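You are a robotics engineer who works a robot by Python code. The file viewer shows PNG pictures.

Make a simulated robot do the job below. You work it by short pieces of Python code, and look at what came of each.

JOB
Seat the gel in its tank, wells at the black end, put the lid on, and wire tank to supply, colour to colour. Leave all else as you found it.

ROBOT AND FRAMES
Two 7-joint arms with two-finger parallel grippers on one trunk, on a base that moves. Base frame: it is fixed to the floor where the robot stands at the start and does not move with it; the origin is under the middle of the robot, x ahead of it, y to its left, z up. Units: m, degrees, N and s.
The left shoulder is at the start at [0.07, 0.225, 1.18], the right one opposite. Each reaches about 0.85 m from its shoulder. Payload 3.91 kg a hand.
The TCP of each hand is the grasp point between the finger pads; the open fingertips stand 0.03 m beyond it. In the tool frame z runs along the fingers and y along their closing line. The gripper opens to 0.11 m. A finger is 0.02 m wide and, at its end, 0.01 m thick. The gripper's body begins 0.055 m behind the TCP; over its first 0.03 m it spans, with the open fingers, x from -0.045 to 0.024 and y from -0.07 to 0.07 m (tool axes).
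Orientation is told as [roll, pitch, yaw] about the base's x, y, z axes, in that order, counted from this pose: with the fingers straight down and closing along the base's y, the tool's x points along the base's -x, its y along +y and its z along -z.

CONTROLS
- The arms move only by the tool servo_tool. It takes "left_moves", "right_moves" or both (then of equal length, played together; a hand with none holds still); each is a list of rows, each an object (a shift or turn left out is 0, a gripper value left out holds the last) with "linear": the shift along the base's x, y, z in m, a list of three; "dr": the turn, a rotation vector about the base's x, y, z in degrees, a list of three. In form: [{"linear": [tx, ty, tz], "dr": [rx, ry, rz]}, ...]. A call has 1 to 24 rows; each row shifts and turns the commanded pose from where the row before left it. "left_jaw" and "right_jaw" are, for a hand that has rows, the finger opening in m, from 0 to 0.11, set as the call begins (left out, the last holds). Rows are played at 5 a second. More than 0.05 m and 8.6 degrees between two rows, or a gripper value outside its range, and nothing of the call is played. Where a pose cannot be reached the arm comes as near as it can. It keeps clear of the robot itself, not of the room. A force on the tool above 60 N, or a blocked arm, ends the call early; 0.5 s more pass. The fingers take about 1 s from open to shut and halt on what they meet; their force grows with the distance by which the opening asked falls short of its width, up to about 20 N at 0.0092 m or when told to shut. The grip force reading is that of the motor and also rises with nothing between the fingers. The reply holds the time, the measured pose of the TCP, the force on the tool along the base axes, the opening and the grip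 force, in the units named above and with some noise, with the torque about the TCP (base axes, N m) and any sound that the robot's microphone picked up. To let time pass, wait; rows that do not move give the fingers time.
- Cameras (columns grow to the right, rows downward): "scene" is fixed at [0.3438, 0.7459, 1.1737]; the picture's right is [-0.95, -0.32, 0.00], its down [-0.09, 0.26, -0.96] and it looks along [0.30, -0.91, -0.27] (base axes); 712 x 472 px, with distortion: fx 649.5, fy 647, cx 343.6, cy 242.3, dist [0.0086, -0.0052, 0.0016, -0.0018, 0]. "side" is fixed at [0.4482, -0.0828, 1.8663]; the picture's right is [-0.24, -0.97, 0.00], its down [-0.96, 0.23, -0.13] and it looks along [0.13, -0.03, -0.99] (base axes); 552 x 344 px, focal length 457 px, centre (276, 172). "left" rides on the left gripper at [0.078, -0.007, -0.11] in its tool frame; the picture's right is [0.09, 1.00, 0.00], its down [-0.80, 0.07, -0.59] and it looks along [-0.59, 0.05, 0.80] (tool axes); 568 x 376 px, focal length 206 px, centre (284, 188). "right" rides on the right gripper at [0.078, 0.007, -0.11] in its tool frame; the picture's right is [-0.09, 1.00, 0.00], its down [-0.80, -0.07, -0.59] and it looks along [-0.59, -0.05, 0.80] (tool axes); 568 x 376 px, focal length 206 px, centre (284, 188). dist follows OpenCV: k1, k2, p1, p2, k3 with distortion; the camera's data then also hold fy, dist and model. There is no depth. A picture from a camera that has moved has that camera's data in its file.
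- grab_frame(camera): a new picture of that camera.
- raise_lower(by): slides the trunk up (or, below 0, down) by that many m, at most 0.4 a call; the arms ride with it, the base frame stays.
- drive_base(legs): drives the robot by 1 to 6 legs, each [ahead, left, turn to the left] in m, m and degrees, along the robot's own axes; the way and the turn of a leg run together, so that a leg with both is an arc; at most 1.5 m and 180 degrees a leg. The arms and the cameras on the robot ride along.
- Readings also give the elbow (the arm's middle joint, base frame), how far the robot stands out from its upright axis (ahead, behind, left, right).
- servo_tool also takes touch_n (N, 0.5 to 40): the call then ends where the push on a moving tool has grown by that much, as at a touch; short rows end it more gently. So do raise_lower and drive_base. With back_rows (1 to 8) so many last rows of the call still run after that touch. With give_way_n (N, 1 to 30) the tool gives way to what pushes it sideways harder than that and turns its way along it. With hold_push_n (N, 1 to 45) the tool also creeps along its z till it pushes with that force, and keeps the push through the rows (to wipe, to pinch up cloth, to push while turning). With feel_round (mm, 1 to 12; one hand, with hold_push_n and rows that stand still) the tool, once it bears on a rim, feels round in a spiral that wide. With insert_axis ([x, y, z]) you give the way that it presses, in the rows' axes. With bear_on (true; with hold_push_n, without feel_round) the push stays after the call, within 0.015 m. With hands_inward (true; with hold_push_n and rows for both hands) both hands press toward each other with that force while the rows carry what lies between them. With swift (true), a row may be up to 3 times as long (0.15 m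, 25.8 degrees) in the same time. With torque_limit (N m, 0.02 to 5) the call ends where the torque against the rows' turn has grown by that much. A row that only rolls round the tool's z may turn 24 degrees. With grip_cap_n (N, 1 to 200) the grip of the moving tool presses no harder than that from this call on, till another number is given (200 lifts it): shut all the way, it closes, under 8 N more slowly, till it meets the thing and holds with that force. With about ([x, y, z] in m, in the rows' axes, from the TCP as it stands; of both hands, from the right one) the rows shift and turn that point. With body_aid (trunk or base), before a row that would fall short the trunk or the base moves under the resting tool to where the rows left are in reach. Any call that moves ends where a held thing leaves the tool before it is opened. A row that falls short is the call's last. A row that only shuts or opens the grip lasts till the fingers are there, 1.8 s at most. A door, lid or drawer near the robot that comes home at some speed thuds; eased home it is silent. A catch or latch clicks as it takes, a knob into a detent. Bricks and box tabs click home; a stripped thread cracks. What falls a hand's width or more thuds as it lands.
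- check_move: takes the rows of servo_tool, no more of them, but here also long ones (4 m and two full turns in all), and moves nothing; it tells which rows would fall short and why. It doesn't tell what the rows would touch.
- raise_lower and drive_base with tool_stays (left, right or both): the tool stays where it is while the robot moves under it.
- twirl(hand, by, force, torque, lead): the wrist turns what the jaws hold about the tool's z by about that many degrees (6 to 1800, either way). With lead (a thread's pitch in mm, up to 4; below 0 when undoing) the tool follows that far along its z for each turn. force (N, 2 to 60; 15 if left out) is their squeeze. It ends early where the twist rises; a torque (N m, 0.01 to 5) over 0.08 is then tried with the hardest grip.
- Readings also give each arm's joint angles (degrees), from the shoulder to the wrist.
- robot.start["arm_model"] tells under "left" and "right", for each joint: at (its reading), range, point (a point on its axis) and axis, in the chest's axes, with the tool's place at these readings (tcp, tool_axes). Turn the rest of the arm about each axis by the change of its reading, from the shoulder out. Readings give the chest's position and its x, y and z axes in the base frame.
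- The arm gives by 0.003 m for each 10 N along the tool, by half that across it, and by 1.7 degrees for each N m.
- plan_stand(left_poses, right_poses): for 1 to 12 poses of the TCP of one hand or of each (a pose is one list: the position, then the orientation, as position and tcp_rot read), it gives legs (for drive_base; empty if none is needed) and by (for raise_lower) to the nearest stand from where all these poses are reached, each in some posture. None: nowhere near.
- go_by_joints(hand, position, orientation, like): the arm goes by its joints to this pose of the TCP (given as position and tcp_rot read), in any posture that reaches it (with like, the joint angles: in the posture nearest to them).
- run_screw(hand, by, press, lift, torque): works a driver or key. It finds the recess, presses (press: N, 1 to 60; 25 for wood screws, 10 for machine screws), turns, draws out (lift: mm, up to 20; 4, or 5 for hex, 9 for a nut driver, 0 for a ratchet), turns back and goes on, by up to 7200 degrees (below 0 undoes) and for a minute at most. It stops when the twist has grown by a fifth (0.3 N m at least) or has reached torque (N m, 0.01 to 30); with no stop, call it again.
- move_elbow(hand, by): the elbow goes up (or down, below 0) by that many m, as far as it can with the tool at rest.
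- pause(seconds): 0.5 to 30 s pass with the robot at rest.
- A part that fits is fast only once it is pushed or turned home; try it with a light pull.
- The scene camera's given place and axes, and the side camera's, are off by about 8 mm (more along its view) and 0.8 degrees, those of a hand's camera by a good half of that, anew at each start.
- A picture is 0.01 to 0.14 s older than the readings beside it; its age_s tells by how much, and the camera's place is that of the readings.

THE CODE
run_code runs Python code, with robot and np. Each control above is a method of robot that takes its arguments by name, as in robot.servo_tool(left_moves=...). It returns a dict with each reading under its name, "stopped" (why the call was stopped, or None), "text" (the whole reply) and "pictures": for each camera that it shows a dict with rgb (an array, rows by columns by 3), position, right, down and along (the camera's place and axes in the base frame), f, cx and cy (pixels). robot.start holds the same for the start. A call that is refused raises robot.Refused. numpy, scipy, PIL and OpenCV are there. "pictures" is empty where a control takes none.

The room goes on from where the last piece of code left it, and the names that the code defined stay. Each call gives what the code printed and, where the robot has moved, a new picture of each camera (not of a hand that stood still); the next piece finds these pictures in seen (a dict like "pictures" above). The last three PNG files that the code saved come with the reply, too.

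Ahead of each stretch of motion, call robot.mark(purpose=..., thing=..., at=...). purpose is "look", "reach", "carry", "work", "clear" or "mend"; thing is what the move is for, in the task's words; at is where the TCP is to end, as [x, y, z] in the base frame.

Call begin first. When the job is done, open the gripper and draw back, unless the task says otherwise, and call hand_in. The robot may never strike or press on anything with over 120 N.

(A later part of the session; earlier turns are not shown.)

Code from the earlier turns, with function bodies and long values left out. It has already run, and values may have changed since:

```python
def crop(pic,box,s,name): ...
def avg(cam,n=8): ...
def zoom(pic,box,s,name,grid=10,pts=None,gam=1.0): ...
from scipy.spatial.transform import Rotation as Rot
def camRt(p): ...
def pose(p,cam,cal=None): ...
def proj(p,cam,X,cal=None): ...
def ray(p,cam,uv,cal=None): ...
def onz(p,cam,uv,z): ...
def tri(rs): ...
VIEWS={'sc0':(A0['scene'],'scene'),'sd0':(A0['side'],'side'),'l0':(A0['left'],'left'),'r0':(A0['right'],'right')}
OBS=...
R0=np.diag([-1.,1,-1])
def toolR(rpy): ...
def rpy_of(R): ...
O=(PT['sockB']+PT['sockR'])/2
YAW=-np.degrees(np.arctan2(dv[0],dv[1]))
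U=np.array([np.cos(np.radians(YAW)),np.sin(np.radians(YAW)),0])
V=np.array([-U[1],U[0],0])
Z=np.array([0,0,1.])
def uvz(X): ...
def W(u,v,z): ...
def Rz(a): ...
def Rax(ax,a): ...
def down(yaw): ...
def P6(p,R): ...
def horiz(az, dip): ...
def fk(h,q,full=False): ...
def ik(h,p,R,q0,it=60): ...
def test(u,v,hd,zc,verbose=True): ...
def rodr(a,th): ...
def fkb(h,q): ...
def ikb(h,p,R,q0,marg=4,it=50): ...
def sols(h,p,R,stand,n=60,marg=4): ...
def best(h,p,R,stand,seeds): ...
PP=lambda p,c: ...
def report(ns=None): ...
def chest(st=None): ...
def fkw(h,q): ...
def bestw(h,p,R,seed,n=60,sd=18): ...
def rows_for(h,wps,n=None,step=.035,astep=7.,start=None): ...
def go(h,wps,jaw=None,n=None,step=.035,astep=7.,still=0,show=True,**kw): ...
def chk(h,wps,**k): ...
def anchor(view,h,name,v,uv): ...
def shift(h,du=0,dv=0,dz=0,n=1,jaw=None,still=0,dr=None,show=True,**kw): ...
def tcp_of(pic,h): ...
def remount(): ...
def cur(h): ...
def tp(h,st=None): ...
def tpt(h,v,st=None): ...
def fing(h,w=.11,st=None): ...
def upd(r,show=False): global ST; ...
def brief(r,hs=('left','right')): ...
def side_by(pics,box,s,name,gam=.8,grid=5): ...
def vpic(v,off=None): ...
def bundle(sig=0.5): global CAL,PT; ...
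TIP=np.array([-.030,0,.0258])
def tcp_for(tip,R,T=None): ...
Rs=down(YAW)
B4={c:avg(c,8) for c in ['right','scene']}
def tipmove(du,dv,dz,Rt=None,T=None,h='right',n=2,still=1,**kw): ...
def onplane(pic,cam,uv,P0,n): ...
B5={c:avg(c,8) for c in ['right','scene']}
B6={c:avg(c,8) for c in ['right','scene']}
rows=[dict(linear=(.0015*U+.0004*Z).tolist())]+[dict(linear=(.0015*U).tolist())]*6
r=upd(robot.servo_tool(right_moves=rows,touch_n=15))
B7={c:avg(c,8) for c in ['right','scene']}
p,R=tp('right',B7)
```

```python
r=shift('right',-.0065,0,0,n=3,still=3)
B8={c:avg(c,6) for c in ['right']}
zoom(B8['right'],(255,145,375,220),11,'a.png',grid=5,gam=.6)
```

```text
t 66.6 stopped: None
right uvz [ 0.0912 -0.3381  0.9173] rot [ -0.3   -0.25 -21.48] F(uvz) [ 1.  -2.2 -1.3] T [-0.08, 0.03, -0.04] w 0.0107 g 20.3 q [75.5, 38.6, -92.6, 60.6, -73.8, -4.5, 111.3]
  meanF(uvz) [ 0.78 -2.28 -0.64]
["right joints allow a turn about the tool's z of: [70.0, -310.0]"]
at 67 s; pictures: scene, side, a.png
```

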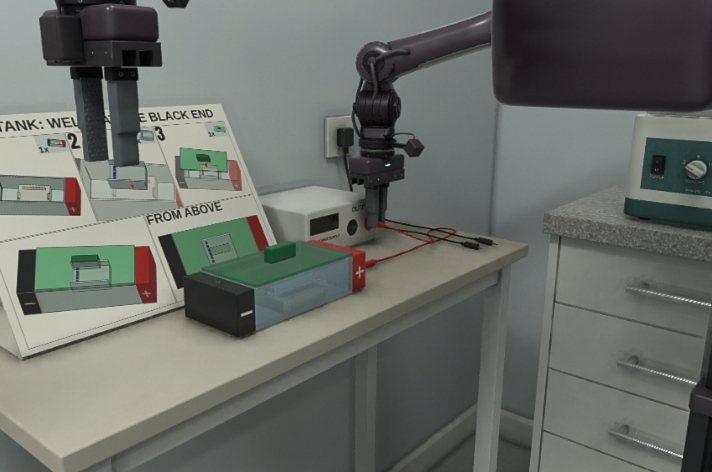

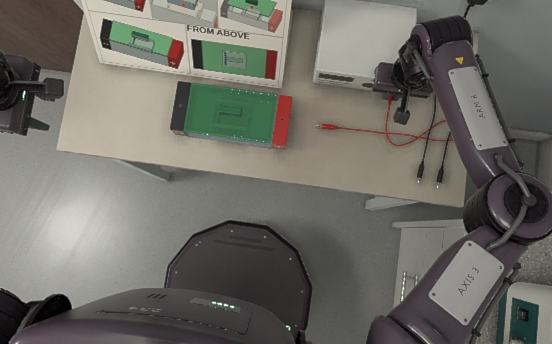

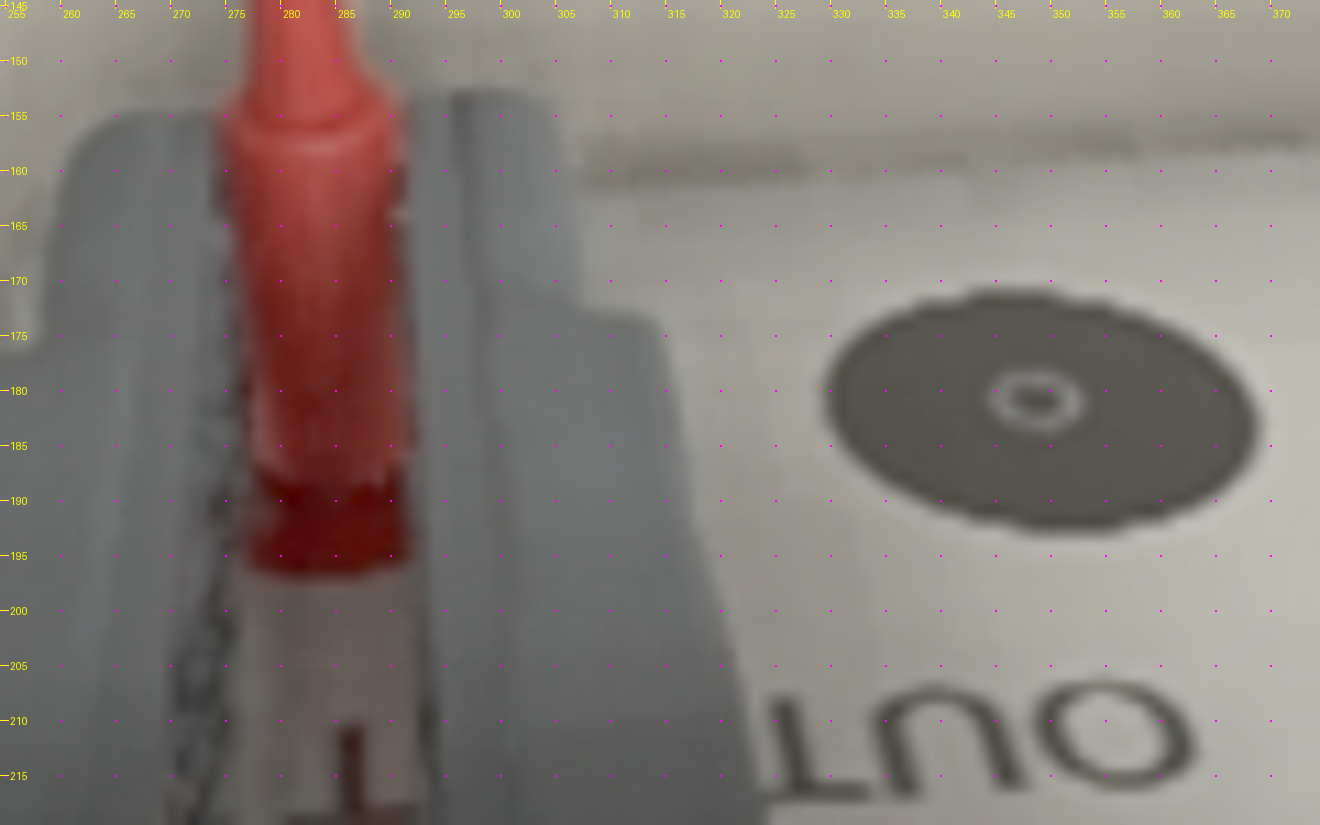

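```python
r=shift('right',-.0014,-.0005,0,n=1,still=3)
B9={c:avg(c,6) for c in ['right']}
zoom(B9['right'],(255,145,375,220),11,'a.png',grid=5,gam=.6)
zoom(B9['right'],(400,0,560,60),8,'b.png',grid=5,gam=.8)
```

```text
t 67.5 stopped: None
right uvz [ 0.0909 -0.3379  0.9146] rot [ -0.15  -0.43 -21.45] F(uvz) [ 3.2 -1.1 -0.4] T [-0.03, -0.01, -0.02] w 0.0107 g 20.0 q [75.5, 38.8, -92.5, 61.0, -73.7, -4.6, 111.4]
  meanF(uvz) [ 2.85 -1.93 -1.54]
["right joints allow a turn about the tool's z of: [70.0, -310.0]"]
at 68 s; pictures: scene, side, a.png, b.png
```

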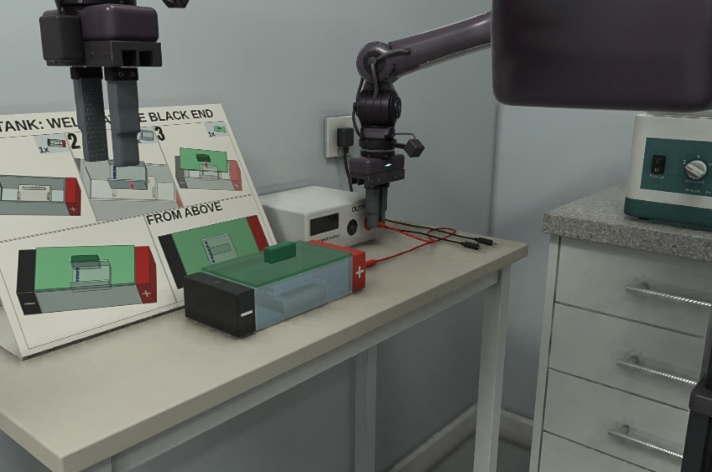

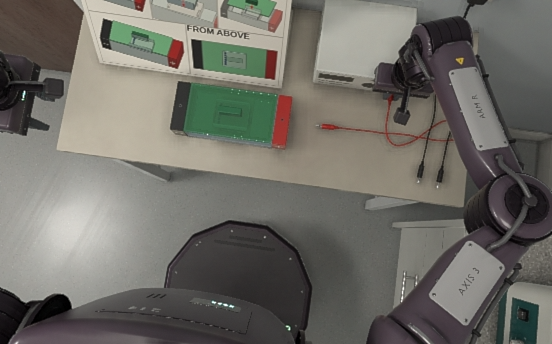

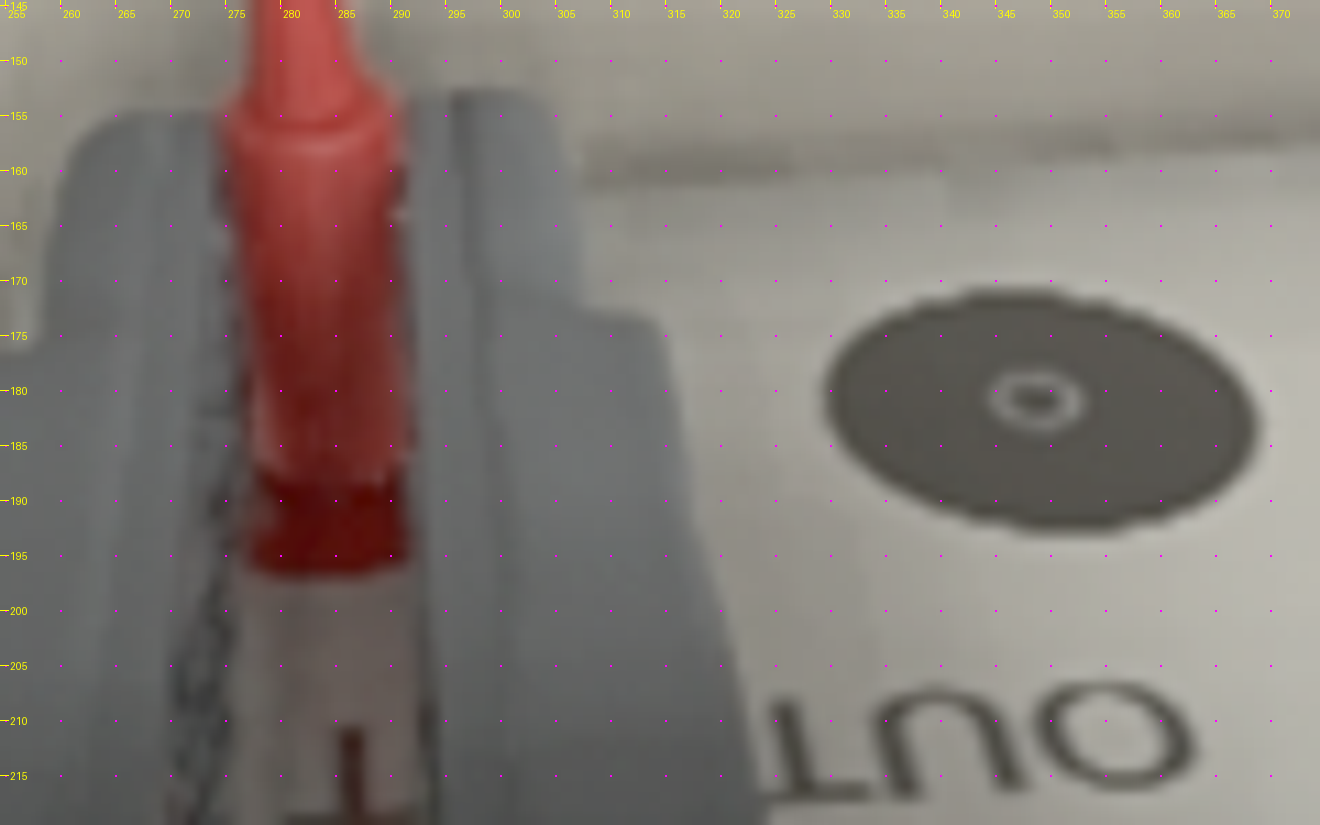

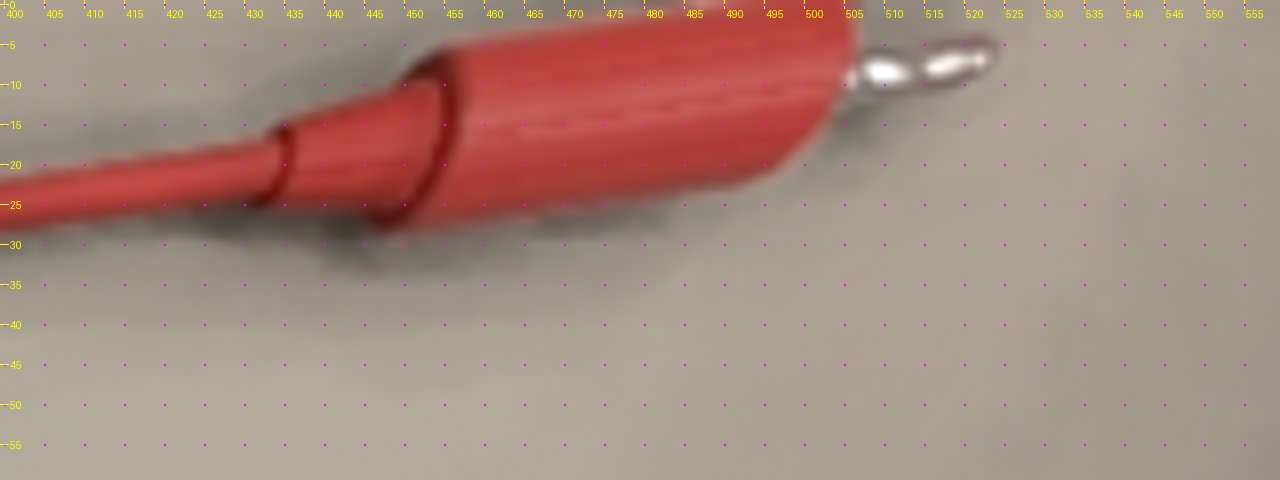

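```python
VIEWS['rb9']=(B9['right'],'right');OBS['rb9']=dict(supB=(348.7,181))
pl=np.array([uvz(onz(B9['right'],'right',uv,.856)) for uv in[(523.8,6.3),(500,10.7),(450.5,17.2),(432.5,20.3)]]);print(pl)
def grip_pose(front,a,tilt,back=.015,ztab=.850):
    # a: horizontal pin direction; pin along tool -x, fingers leaning by tilt toward the pin
    yaw=np.degrees(np.arctan2(a[1],a[0])); R=Rz(yaw)@Rax([0,1,0],-tilt)@R0
    c=np.array(front)-back*a; c[2]=ztab+.006
    t=np.radians(tilt); s=(.006-.01*np.sin(t))/np.cos(t)
    return c-R[:,2]*(.03-s),R
fr=W(*pl[1]); a=W(*pl[0])-W(*pl[3]); a[2]=0; a/=np.linalg.norm(a)
g,Rg=grip_pose(fr,a,12); print(uvz(g),rpy_of(Rg),np.array([U,V,Z])@Rg)
robot.mark(purpose='clear',thing='red lead, plug for the supply',at=W(.085,-.338,.95).tolist())
p,R=cur('right')
rows=[dict(linear=(.001*U).tolist()),dict(linear=[0,0,0]),dict(linear=(.012*Z-.001*U).tolist()),dict(linear=(.022*Z-.004*U).tolist())]
r=upd(robot.servo_tool(right_moves=rows,right_jaw=0.027)); brief(r,['right'])
B10={'right':avg('right',4)}
robot.mark(purpose='reach',thing='red lead, plug for the tank',at=g.tolist())
wps=[(W(.05,-.285,.962),Rz(45)@Rax(V,-4)@down(YAW)),(g+.045*Z,Rg),(g+.012*Z,Rg)]
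chk('right',wps,step=.02,astep=8)
r=go('right',wps,step=.02,astep=8,still=1)
C1={c:avg(c,6) for c in ['right','scene']}
zoom(C1['right'],(235,110,335,215),10,'a.png',grid=5,gam=.7)
zoom(B10['right'],(235,110,375,225),8,'b.png',grid=5,gam=.7)
```

```text
[[ 0.0082 -0.1852  0.856 ]
 [ 0.0092 -0.1984  0.856 ]
 [ 0.0099 -0.2272  0.856 ]
 [ 0.0105 -0.2378  0.856 ]]
[ 0.01   -0.2187  0.8814] [  0.    -12.     70.872] [[ 0.0417 -0.9991 -0.0089]
 [-0.9773 -0.0427  0.2077]
 [-0.2079  0.     -0.9781]]
t 69.2 stopped: None
right uvz [ 0.0853 -0.3371  0.9524] rot [ -0.11  -0.47 -21.43] F(uvz) [-0.1  0.2 -0.5] T [-0.02, 0.01, -0.01] w 0.0268 g 0.0 q [79.5, 41.5, -93.2, 66.2, -76.9, -3.5, 114.2]
["right joints allow a turn about the tool's z of: [60.0, -310.0]"]
15 every row is in reach
t 72.7 stopped: None
right uvz [ 0.0093 -0.217   0.8887] rot [  0.18 -11.69  71.21] F(uvz) [-0.4  0.7 -0.3] T [-0.02, 0.0, 0.01] w 0.0268 g 0.1 q [75.4, 42.7, -102.5, 85.7, -59.4, 0.2, 38.8]
["right joints allow a turn about the tool's z of: [140.0, -230.0]"]
at 73 s; pictures: scene, right, side, a.png, b.png
```

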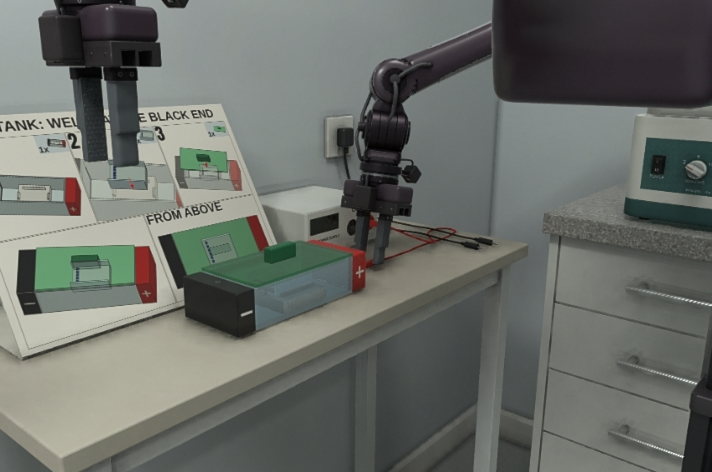

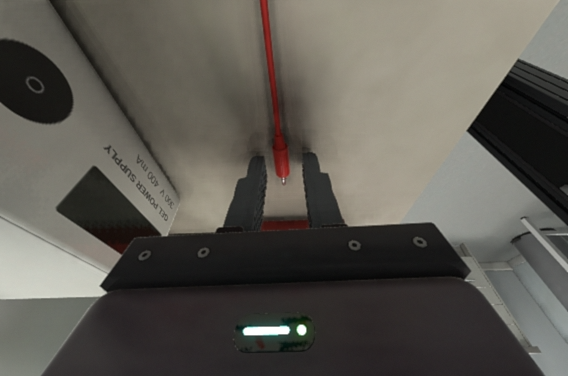

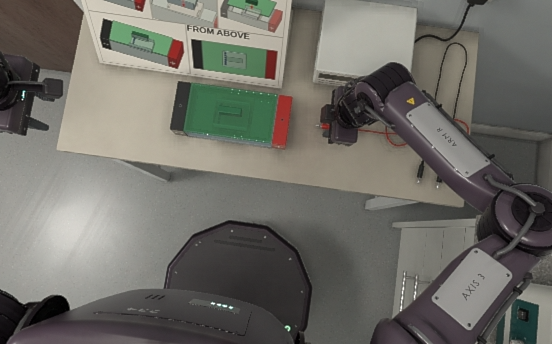

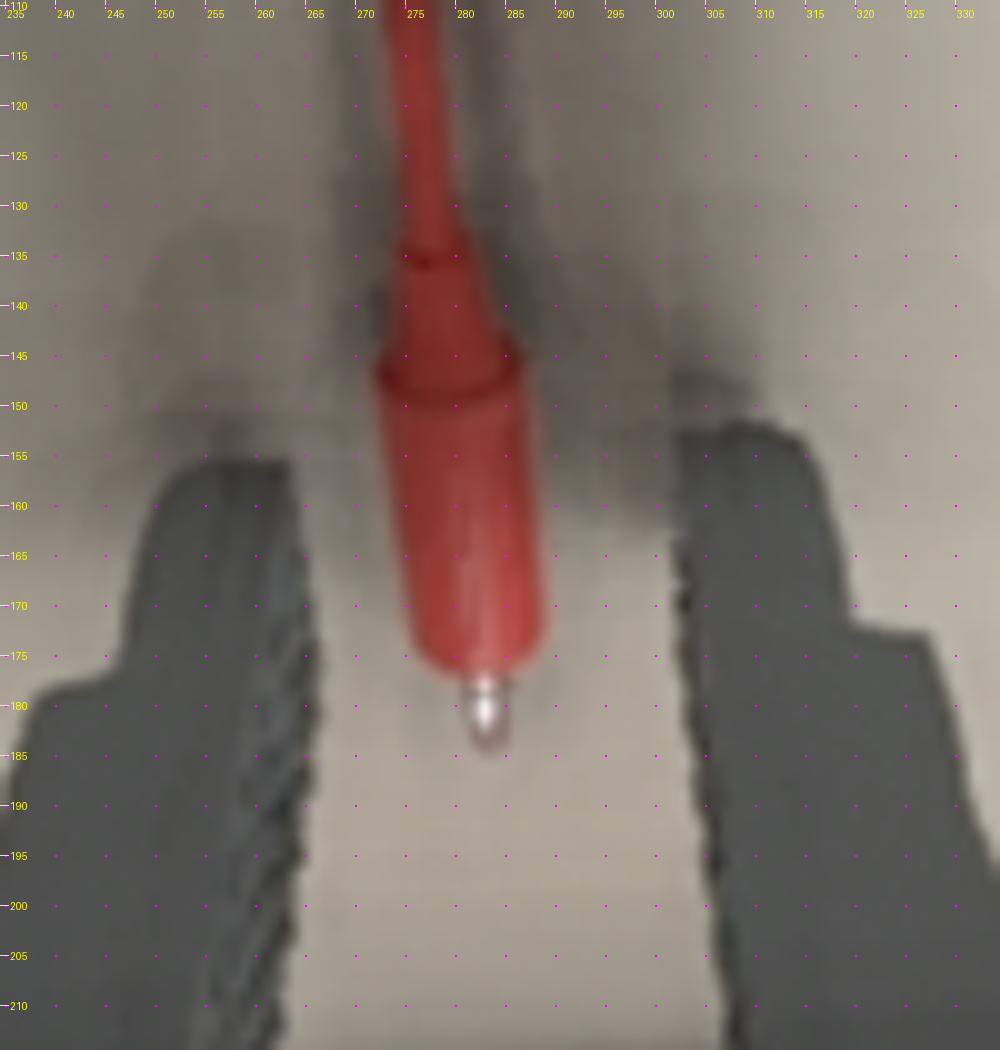

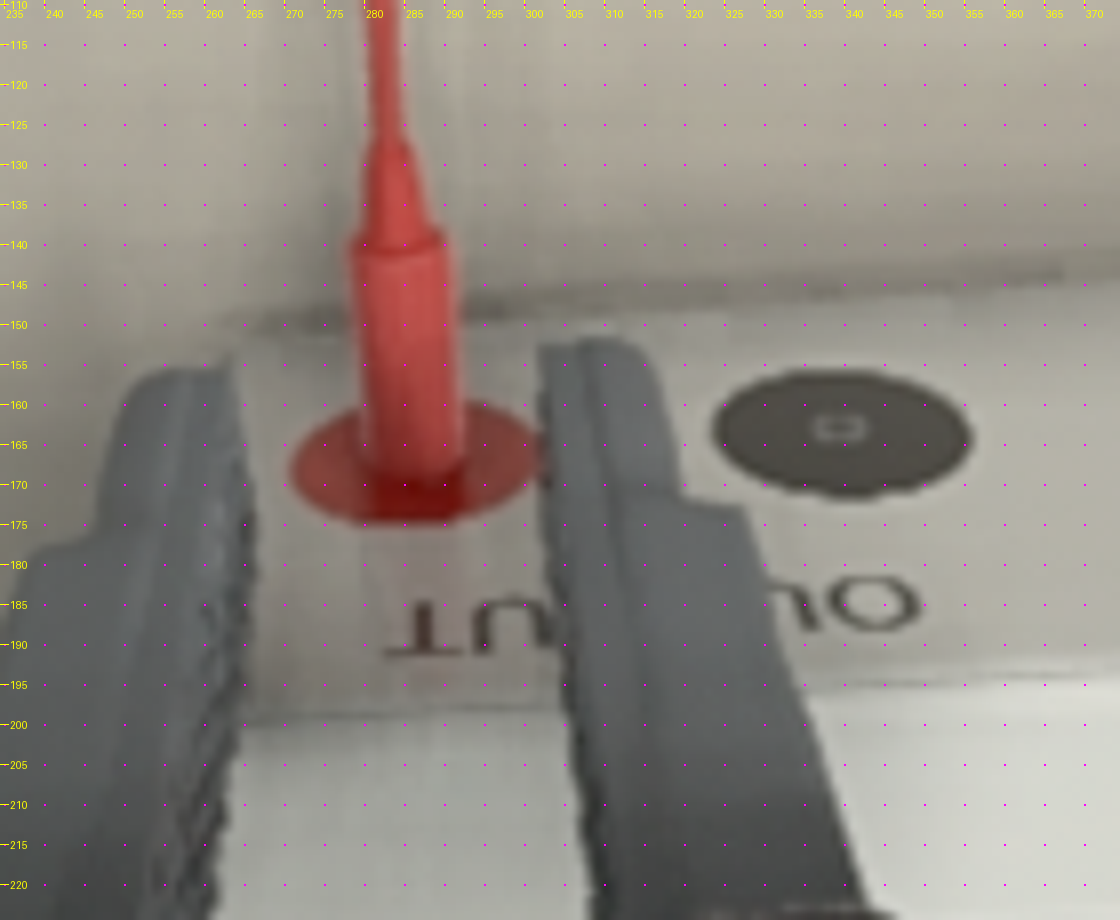

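```python
p,R=tp('right',C1)
pl=np.array([onz(C1['right'],'right',uv,.856) for uv in[(283.4,184.7),(282.4,172.8),(279.3,146.2)]]);print((pl-p)@R)
g2,_=grip_pose(pl[1],a,12); d=uvz(g2)-uvz(p); print(d)
rows=[dict(linear=(d[0]*U+d[1]*V-.002*Z).tolist())]+[dict(linear=[0,0,-.002])]*5
r=upd(robot.servo_tool(right_moves=rows,touch_n=2.5)); brief(r,['right'])
if r['stopped']:
    r=shift('right',0,0,0,jaw=0.0,still=4)
C2={c:avg(c,6) for c in ['right','scene']}
zoom(C2['right'],(245,125,325,210),12,'a.png',grid=5,gam=.6)
```

```text
[[-0.0244 -0.002   0.0384]
 [-0.0101 -0.0016  0.0355]
 [ 0.0165 -0.0015  0.03  ]]
[ 0.0016 -0.0033 -0.0073]
t 74.6 stopped: stopped in row 6 (right hand): the force on the tool changed by as much as was asked; the commanded pose now lies on the row's line, as far along as the tool got
right uvz [ 0.0097 -0.2221  0.8815] rot [  0.19 -11.81  71.12] F(uvz) [1.1 0.5 0.4] T [0.01, 0.0, -0.01] w 0.0268 g 0.0 q [74.7, 42.5, -102.7, 84.4, -58.7, 0.3, 37.7]
["right joints allow a turn about the tool's z of: [150.0, -230.0]", "stopped in row 6 (right hand): the force on the tool changed by as much as was asked; the commanded pose now lies on the row's line, as far along as the tool got"]
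t 76.4 stopped: None
right uvz [ 0.0101 -0.2219  0.8821] rot [  0.26 -11.71  71.01] F(uvz) [ 1.1 -0.9  0.4] T [0.02, 0.0, 0.02] w 0.0108 g 19.6 q [74.7, 42.6, -102.6, 84.4, -58.7, 0.3, 37.7]
  meanF(uvz) [-0.04  0.06  0.36]
["right joints allow a turn about the tool's z of: [150.0, -230.0]"]
at 76 s; pictures: scene, right, side, a.png
```

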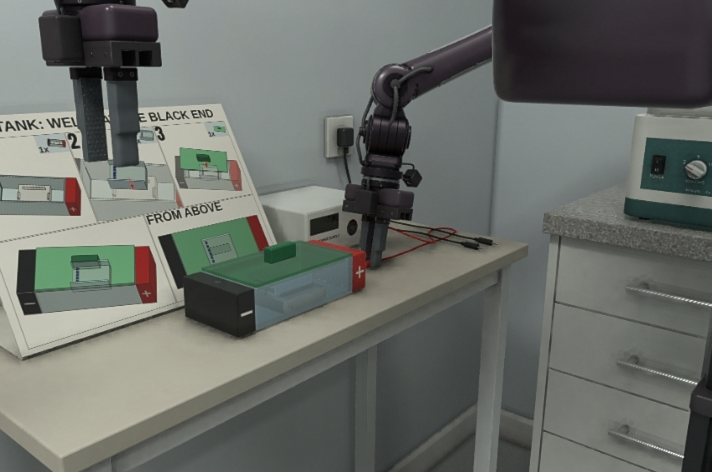

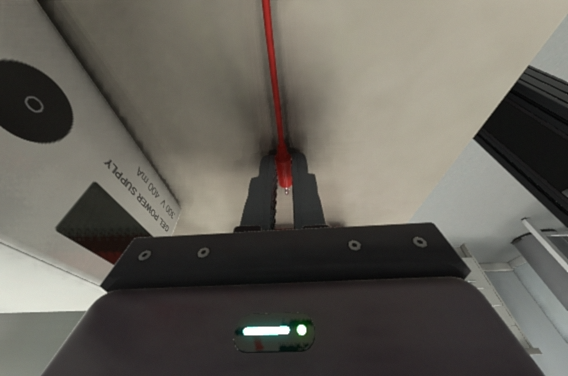

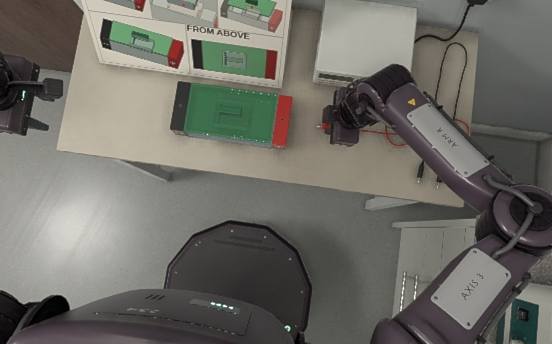

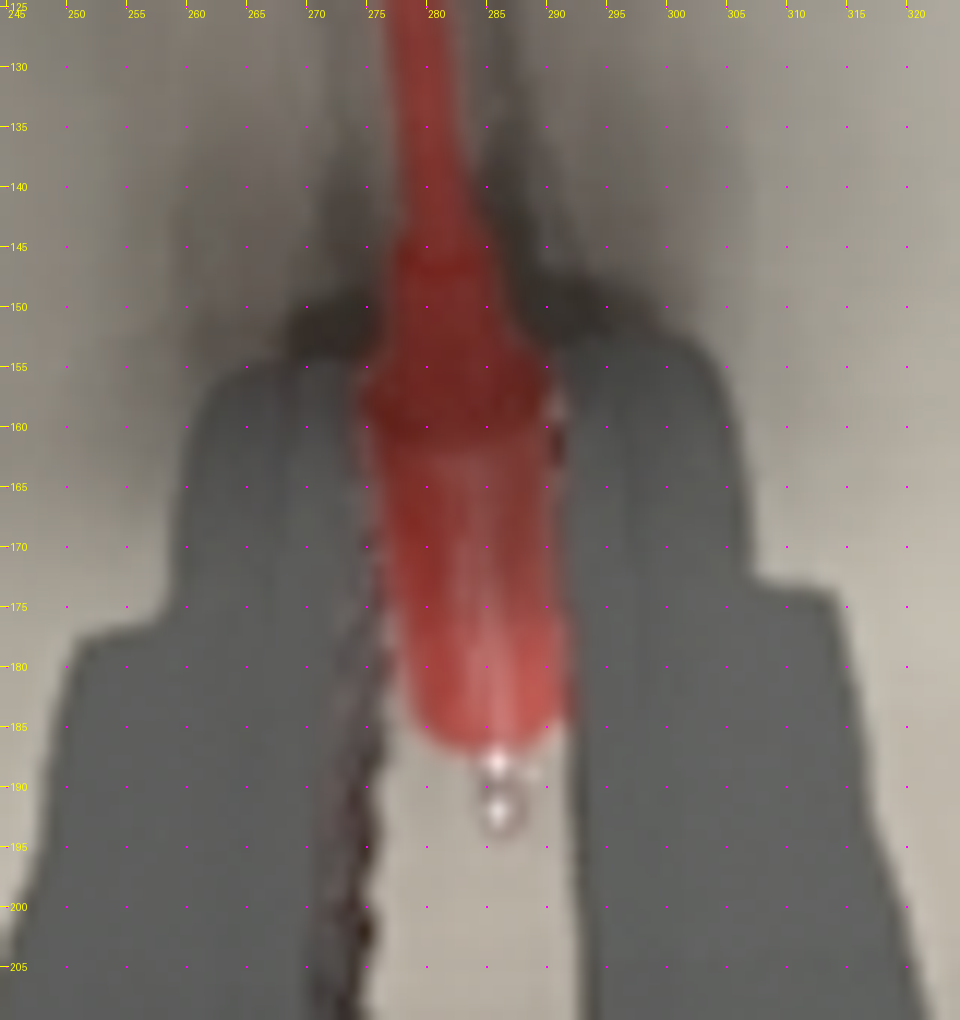

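```python
p,R=tp('right',C2); p[2]=.8817+0*p[2]
pp,_=tp('right',C2)
pl=np.array([(onz(C2['right'],'right',uv,pp[2]-.0257)-pp)@R for uv in[(286.3,194),(285.2,182.8),(282.4,157.6)]]);print(pl)
DIP=11.75; AXT=np.array([-np.cos(np.radians(DIP)),0,np.sin(np.radians(DIP))])
TIP=pl[1]+.0147*AXT; TIP[1]=0.0002; print(TIP)
def slerp(Ra,Rb,s): return Rot.from_rotvec(Rot.from_matrix(Rb@Ra.T).as_rotvec()*s).as_matrix()@Ra
p,R=cur('right')
for az in(5,15,25):
    Ri=horiz(YAW+az,DIP); print(az,Ri@AXT,np.degrees(Rot.from_matrix(Ri@R.T).magnitude()))
    goal=tcp_for(PT['sockR']+.014*Z,Ri)
    wps=[(tcp_for(W(.008,-.184,.89),slerp(R,Ri,.08)),slerp(R,Ri,.08)),(tcp_for(W(0,-.16,.945),slerp(R,Ri,.5)),slerp(R,Ri,.5)),(tcp_for(W(0,-.118,.945),slerp(R,Ri,.92)),slerp(R,Ri,.92)),(goal,Ri)]
    chk('right',wps,step=.016,astep=7)
    q,m=bestw('right',goal,Ri,[38,45,-107,113,52,-24,-141]); print(q.round(),m,[uvz(k).round(3).tolist() for k in fkw('right',q)[2][3:]])
```

```text
[[-0.0304  0.      0.0325]
 [-0.0162  0.0002  0.0296]
 [ 0.0101  0.0002  0.0242]]
[-0.0306  0.0002  0.0326]
5 [-0.  0. -1.] 121.49650740152906
20 right hand would fall short: row 18, 20 (row 18: the arm would meet the robot's body; short by 0.005 m and 5.0 degrees; another posture of the arm reaches the last pose; with body_aid the robot looks for a place from which the rows are in reach)
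[  17.   35.  -86.  106.   70.  -26. -157.] 13.572716769274777 [[-0.336, -0.41, 1.084], [-0.283, -0.148, 0.984], [-0.212, -0.129, 1.0], [-0.158, -0.124, 0.989]]
15 [-0.  0. -1.] 127.50982658435474
21 right hand would fall short: row 21 (row 21: the arm would meet the robot's body; short by 0.009 m and 3.0 degrees; another posture of the arm reaches the last pose; with body_aid the robot looks for a place from which the rows are in reach)
[  22.   44.  -89.  110.   59.  -23. -148.] 24.296177459498494 [[-0.327, -0.449, 1.116], [-0.272, -0.199, 0.99], [-0.205, -0.165, 1.0], [-0.153, -0.151, 0.989]]
25 [-0.  0. -1.] 133.79089192831717
21 every row is in reach
[  31.   52.  -97.  111.   51.  -17. -138.] 33.36403656308157 [[-0.311, -0.477, 1.154], [-0.253, -0.244, 0.998], [-0.193, -0.2, 1.0], [-0.144, -0.177, 0.989]]
at 76 s; pictures: scene, side
```

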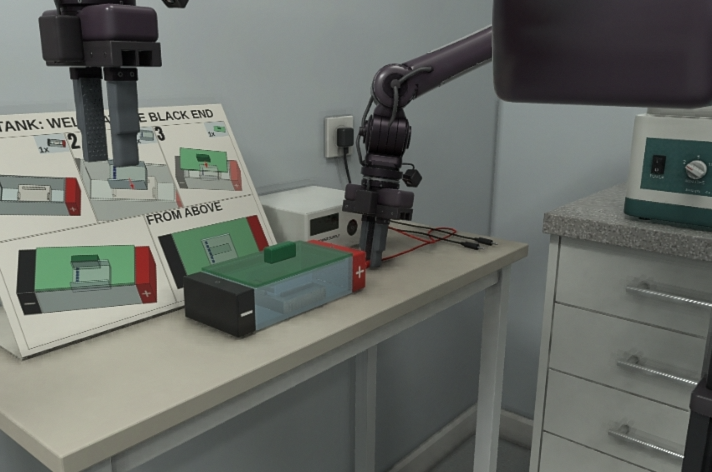

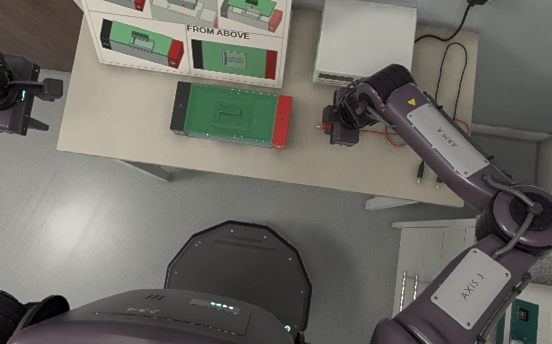

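```python
def boxpts(x,y,z,n=4): return np.array([[a,b,c] for a in np.linspace(*x,n) for b in np.linspace(*y,n) for c in np.linspace(*z,n)])
BODY=np.vstack([boxpts((-.024,.024),(-.065,.065),(-.11,-.055),5),boxpts((-.045,0),(-.03,.03),(-.11,-.055)),boxpts((-.045,.045),(-.045,.045),(-.24,-.11)),boxpts((.055,.1),(-.015,.03),(-.135,-.09))])
FING=boxpts((-.01,.01),(-.018,.018),(-.05,.03),5)
OBST={'supply':((.107,.276),(-.365,-.166),(.85,.939)),'tank':((-.055,.054),(-.126,.125),(.85,.914)),'handle':((-.01,.008),(-.027,.026),(.91,.937)),'table':((-.125,.28),(-.535,.38),(.82,.85))}
def clearance(h,rows,extra=None,start=None):
    p,R=start or cur(h); out={}
    for i,x in enumerate(rows):
        p=p+np.array(x['linear']); R=Rot.from_rotvec(np.radians(x.get('dr',[0,0,0]))).as_matrix()@R
        for nm,P_ in(('body',BODY),('fing',FING))+((('tip',extra[None]),) if extra is not None else ()):
            X=(p+P_@R.T-O)@np.array([U,V,Z]).T
            for k,b in OBST.items():
                b=np.array(b); d=np.linalg.norm(np.maximum(0,np.maximum(b[:,0]-X,X-b[:,1])),axis=1).min()
                if d<out.get((nm,k),(9,))[0]: out[(nm,k)]=(round(float(d),3),i)
    print({k:v for k,v in out.items() if v[0]<.04})
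Ri=horiz(YAW+30,DIP); goal=tcp_for(PT['sockR']+.014*Z,Ri)
def via(u,v,z,s): Rr=slerp(R,Ri,s); return (tcp_for(W(u,v,z),Rr),Rr)
wps=[via(.008,-.184,.89,.08),via(0,-.16,.945,.5),via(0,-.118,.945,.92),(goal,Ri)]
rows=rows_for('right',wps,step=.016,astep=7)
clearance('right',rows,TIP)
print(len(rows),robot.check_move(right_moves=rows+[dict(linear=[0,0,-.032])])['text'])
```

```text
{('body', 'supply'): (0.031, 0), ('body', 'tank'): (0.037, 21), ('fing', 'tank'): (0.031, 21), ('fing', 'table'): (0.009, 0), ('tip', 'tank'): (0.011, 21), ('tip', 'table'): (0.014, 0)}
22 every row is in reach
at 76 s; pictures: scene, side
```

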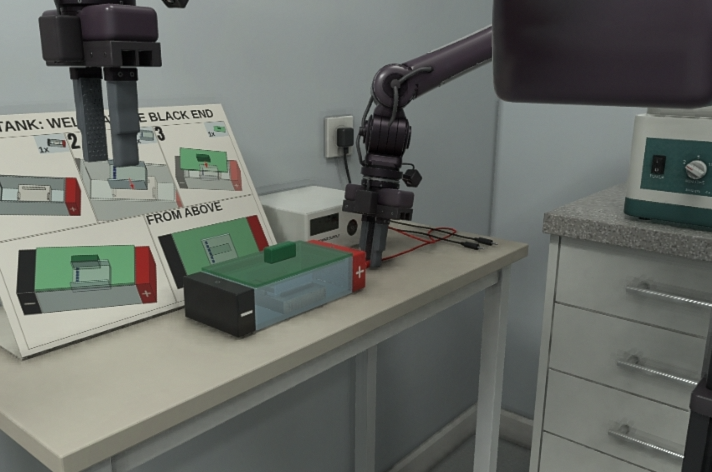

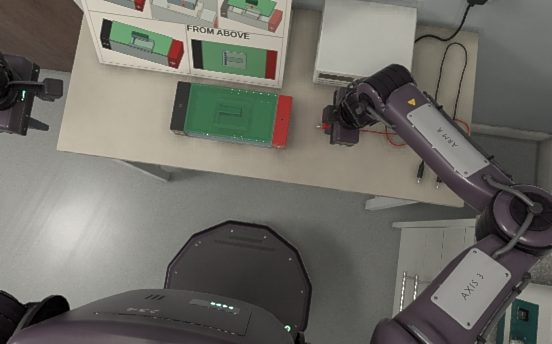

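```python
robot.mark(purpose='carry',thing='red lead, plug for the tank',at=tcp_for(PT['sockR']-.0147*Z,Ri).tolist())
r=upd(robot.servo_tool(right_moves=rows+[dict(linear=[0,0,0])])); brief(r,['right'])
C3={c:avg(c,8) for c in ['right','scene','side']}
p,R=tp('right',C3); print('tip',uvz(p+R@TIP),R@AXT)
zoom(C3['right'],(245,135,325,230),12,'a.png',grid=5,gam=.7,pts=proj(C3['right'],'right',np.array([PT['sockR'],p+R@TIP])))
zoom(C3['scene'],(305,195,365,255),16,'b.png',grid=5,gam=.7,pts=proj(C3['scene'],'scene',np.array([PT['sockR'],p+R@TIP])))
```

```text
t 81.9 stopped: None
right uvz [-0.0217 -0.1252  0.9592] rot [  -1.06   77.99 -172.4 ] F(uvz) [ 0.6  0.2 -0.2] T [-0.05, 0.0, 0.02] w 0.0108 g 20.1 q [66.3, 43.0, -140.7, 107.9, 65.9, -24.9, -121.4]
["right joints allow a turn about the tool's z of: [310.0, -50.0]"]
tip [ 0.0004 -0.1124  0.9225] [-0.005   0.0031 -1.    ]
at 82 s; pictures: scene, right, side, a.png, b.png
```

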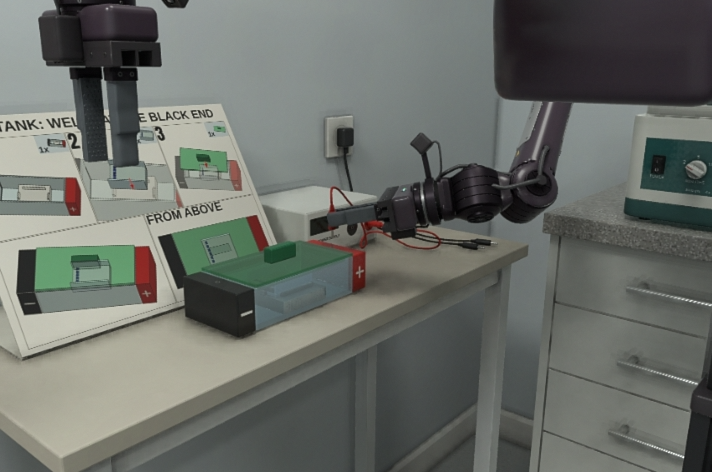

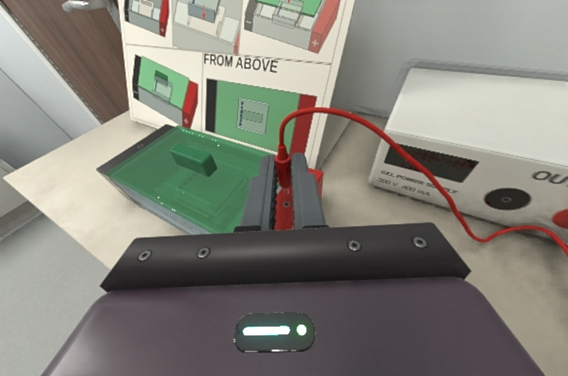

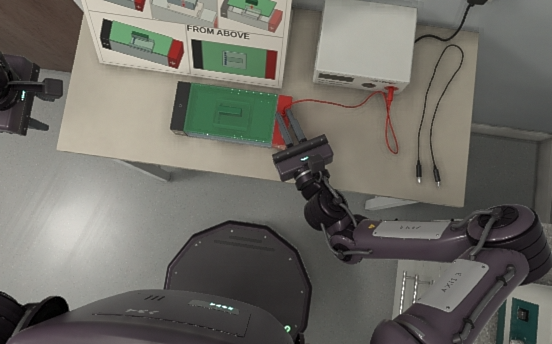

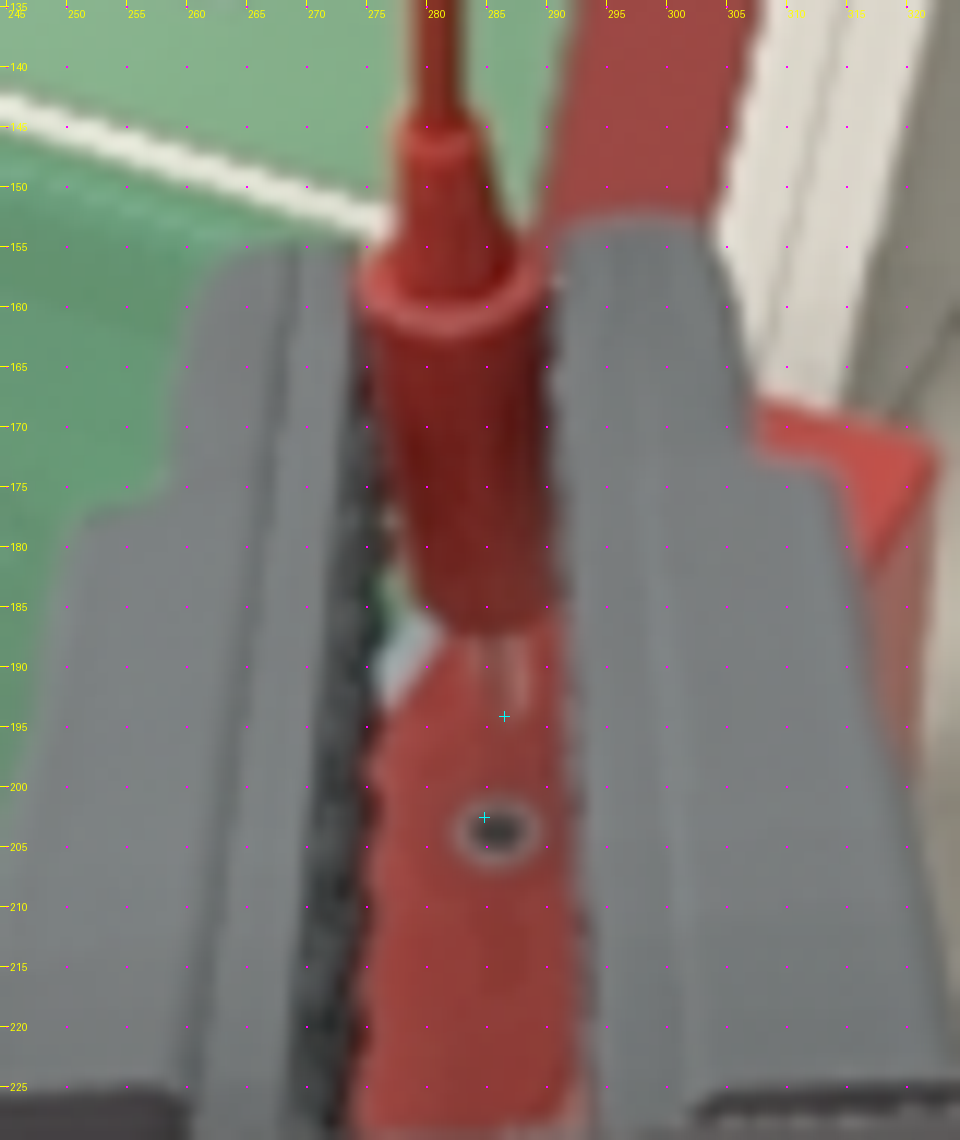

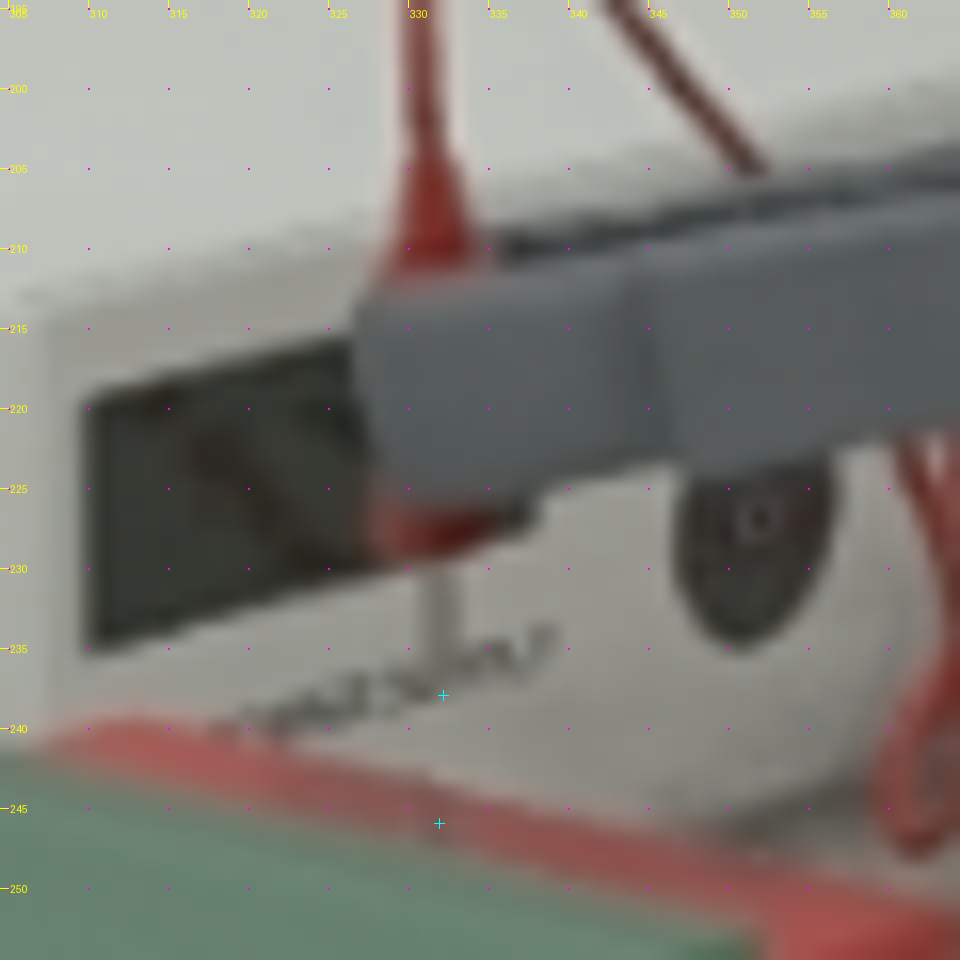

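```python
p,R=tp('right',C3); tip=p+R@TIP
s=onz(C3['right'],'right',(285.8,203.7),.9105); print(uvz(s),uvz(tip),uvz(s)-uvz(tip))
Rc,tc=pose(C3['scene'],'scene'); print('scene right (uv)',np.array([U,V])@Rc[:,0], (s-tip)@Rc[:,0])
d=uvz(s)-uvz(tip)
r=tipmove(d[0]*.75,d[1]*.75,-.008,Ri)
C4={c:avg(c,8) for c in ['right','scene']}
p,R=tp('right',C4); print('tip',uvz(p+R@TIP))
zoom(C4['right'],(265,175,305,215),24,'a.png',grid=5,gam=.7,pts=proj(C4['right'],'right',np.array([p+R@TIP,p+R@(TIP+.004*AXT)])))
zoom(C4['scene'],(315,222,350,255),26,'b.png',grid=5,gam=.7,pts=proj(C4['scene'],'scene',np.array([PT['sockR'],p+R@TIP])))
```

```text
[-0.0016 -0.1117  0.9105] [ 0.0004 -0.1124  0.9225] [-0.0019  0.0007 -0.012 ]
scene right (uv) [-0.7609 -0.6489] 0.0009869774544843189
t 82.9 stopped: None
right uvz [-0.0247 -0.1226  0.9509] rot [   1.     78.44 -170.37] F(uvz) [-0.1  0.5 -0.8] T [0.01, -0.01, 0.01] w 0.0108 g 20.1 q [62.1, 43.6, -136.8, 106.2, 65.2, -22.9, -123.2]
["right joints allow a turn about the tool's z of: [310.0, -50.0]"]
tip [-0.0023 -0.1098  0.9144]
at 83 s; pictures: scene, right, side, a.png, b.png
```

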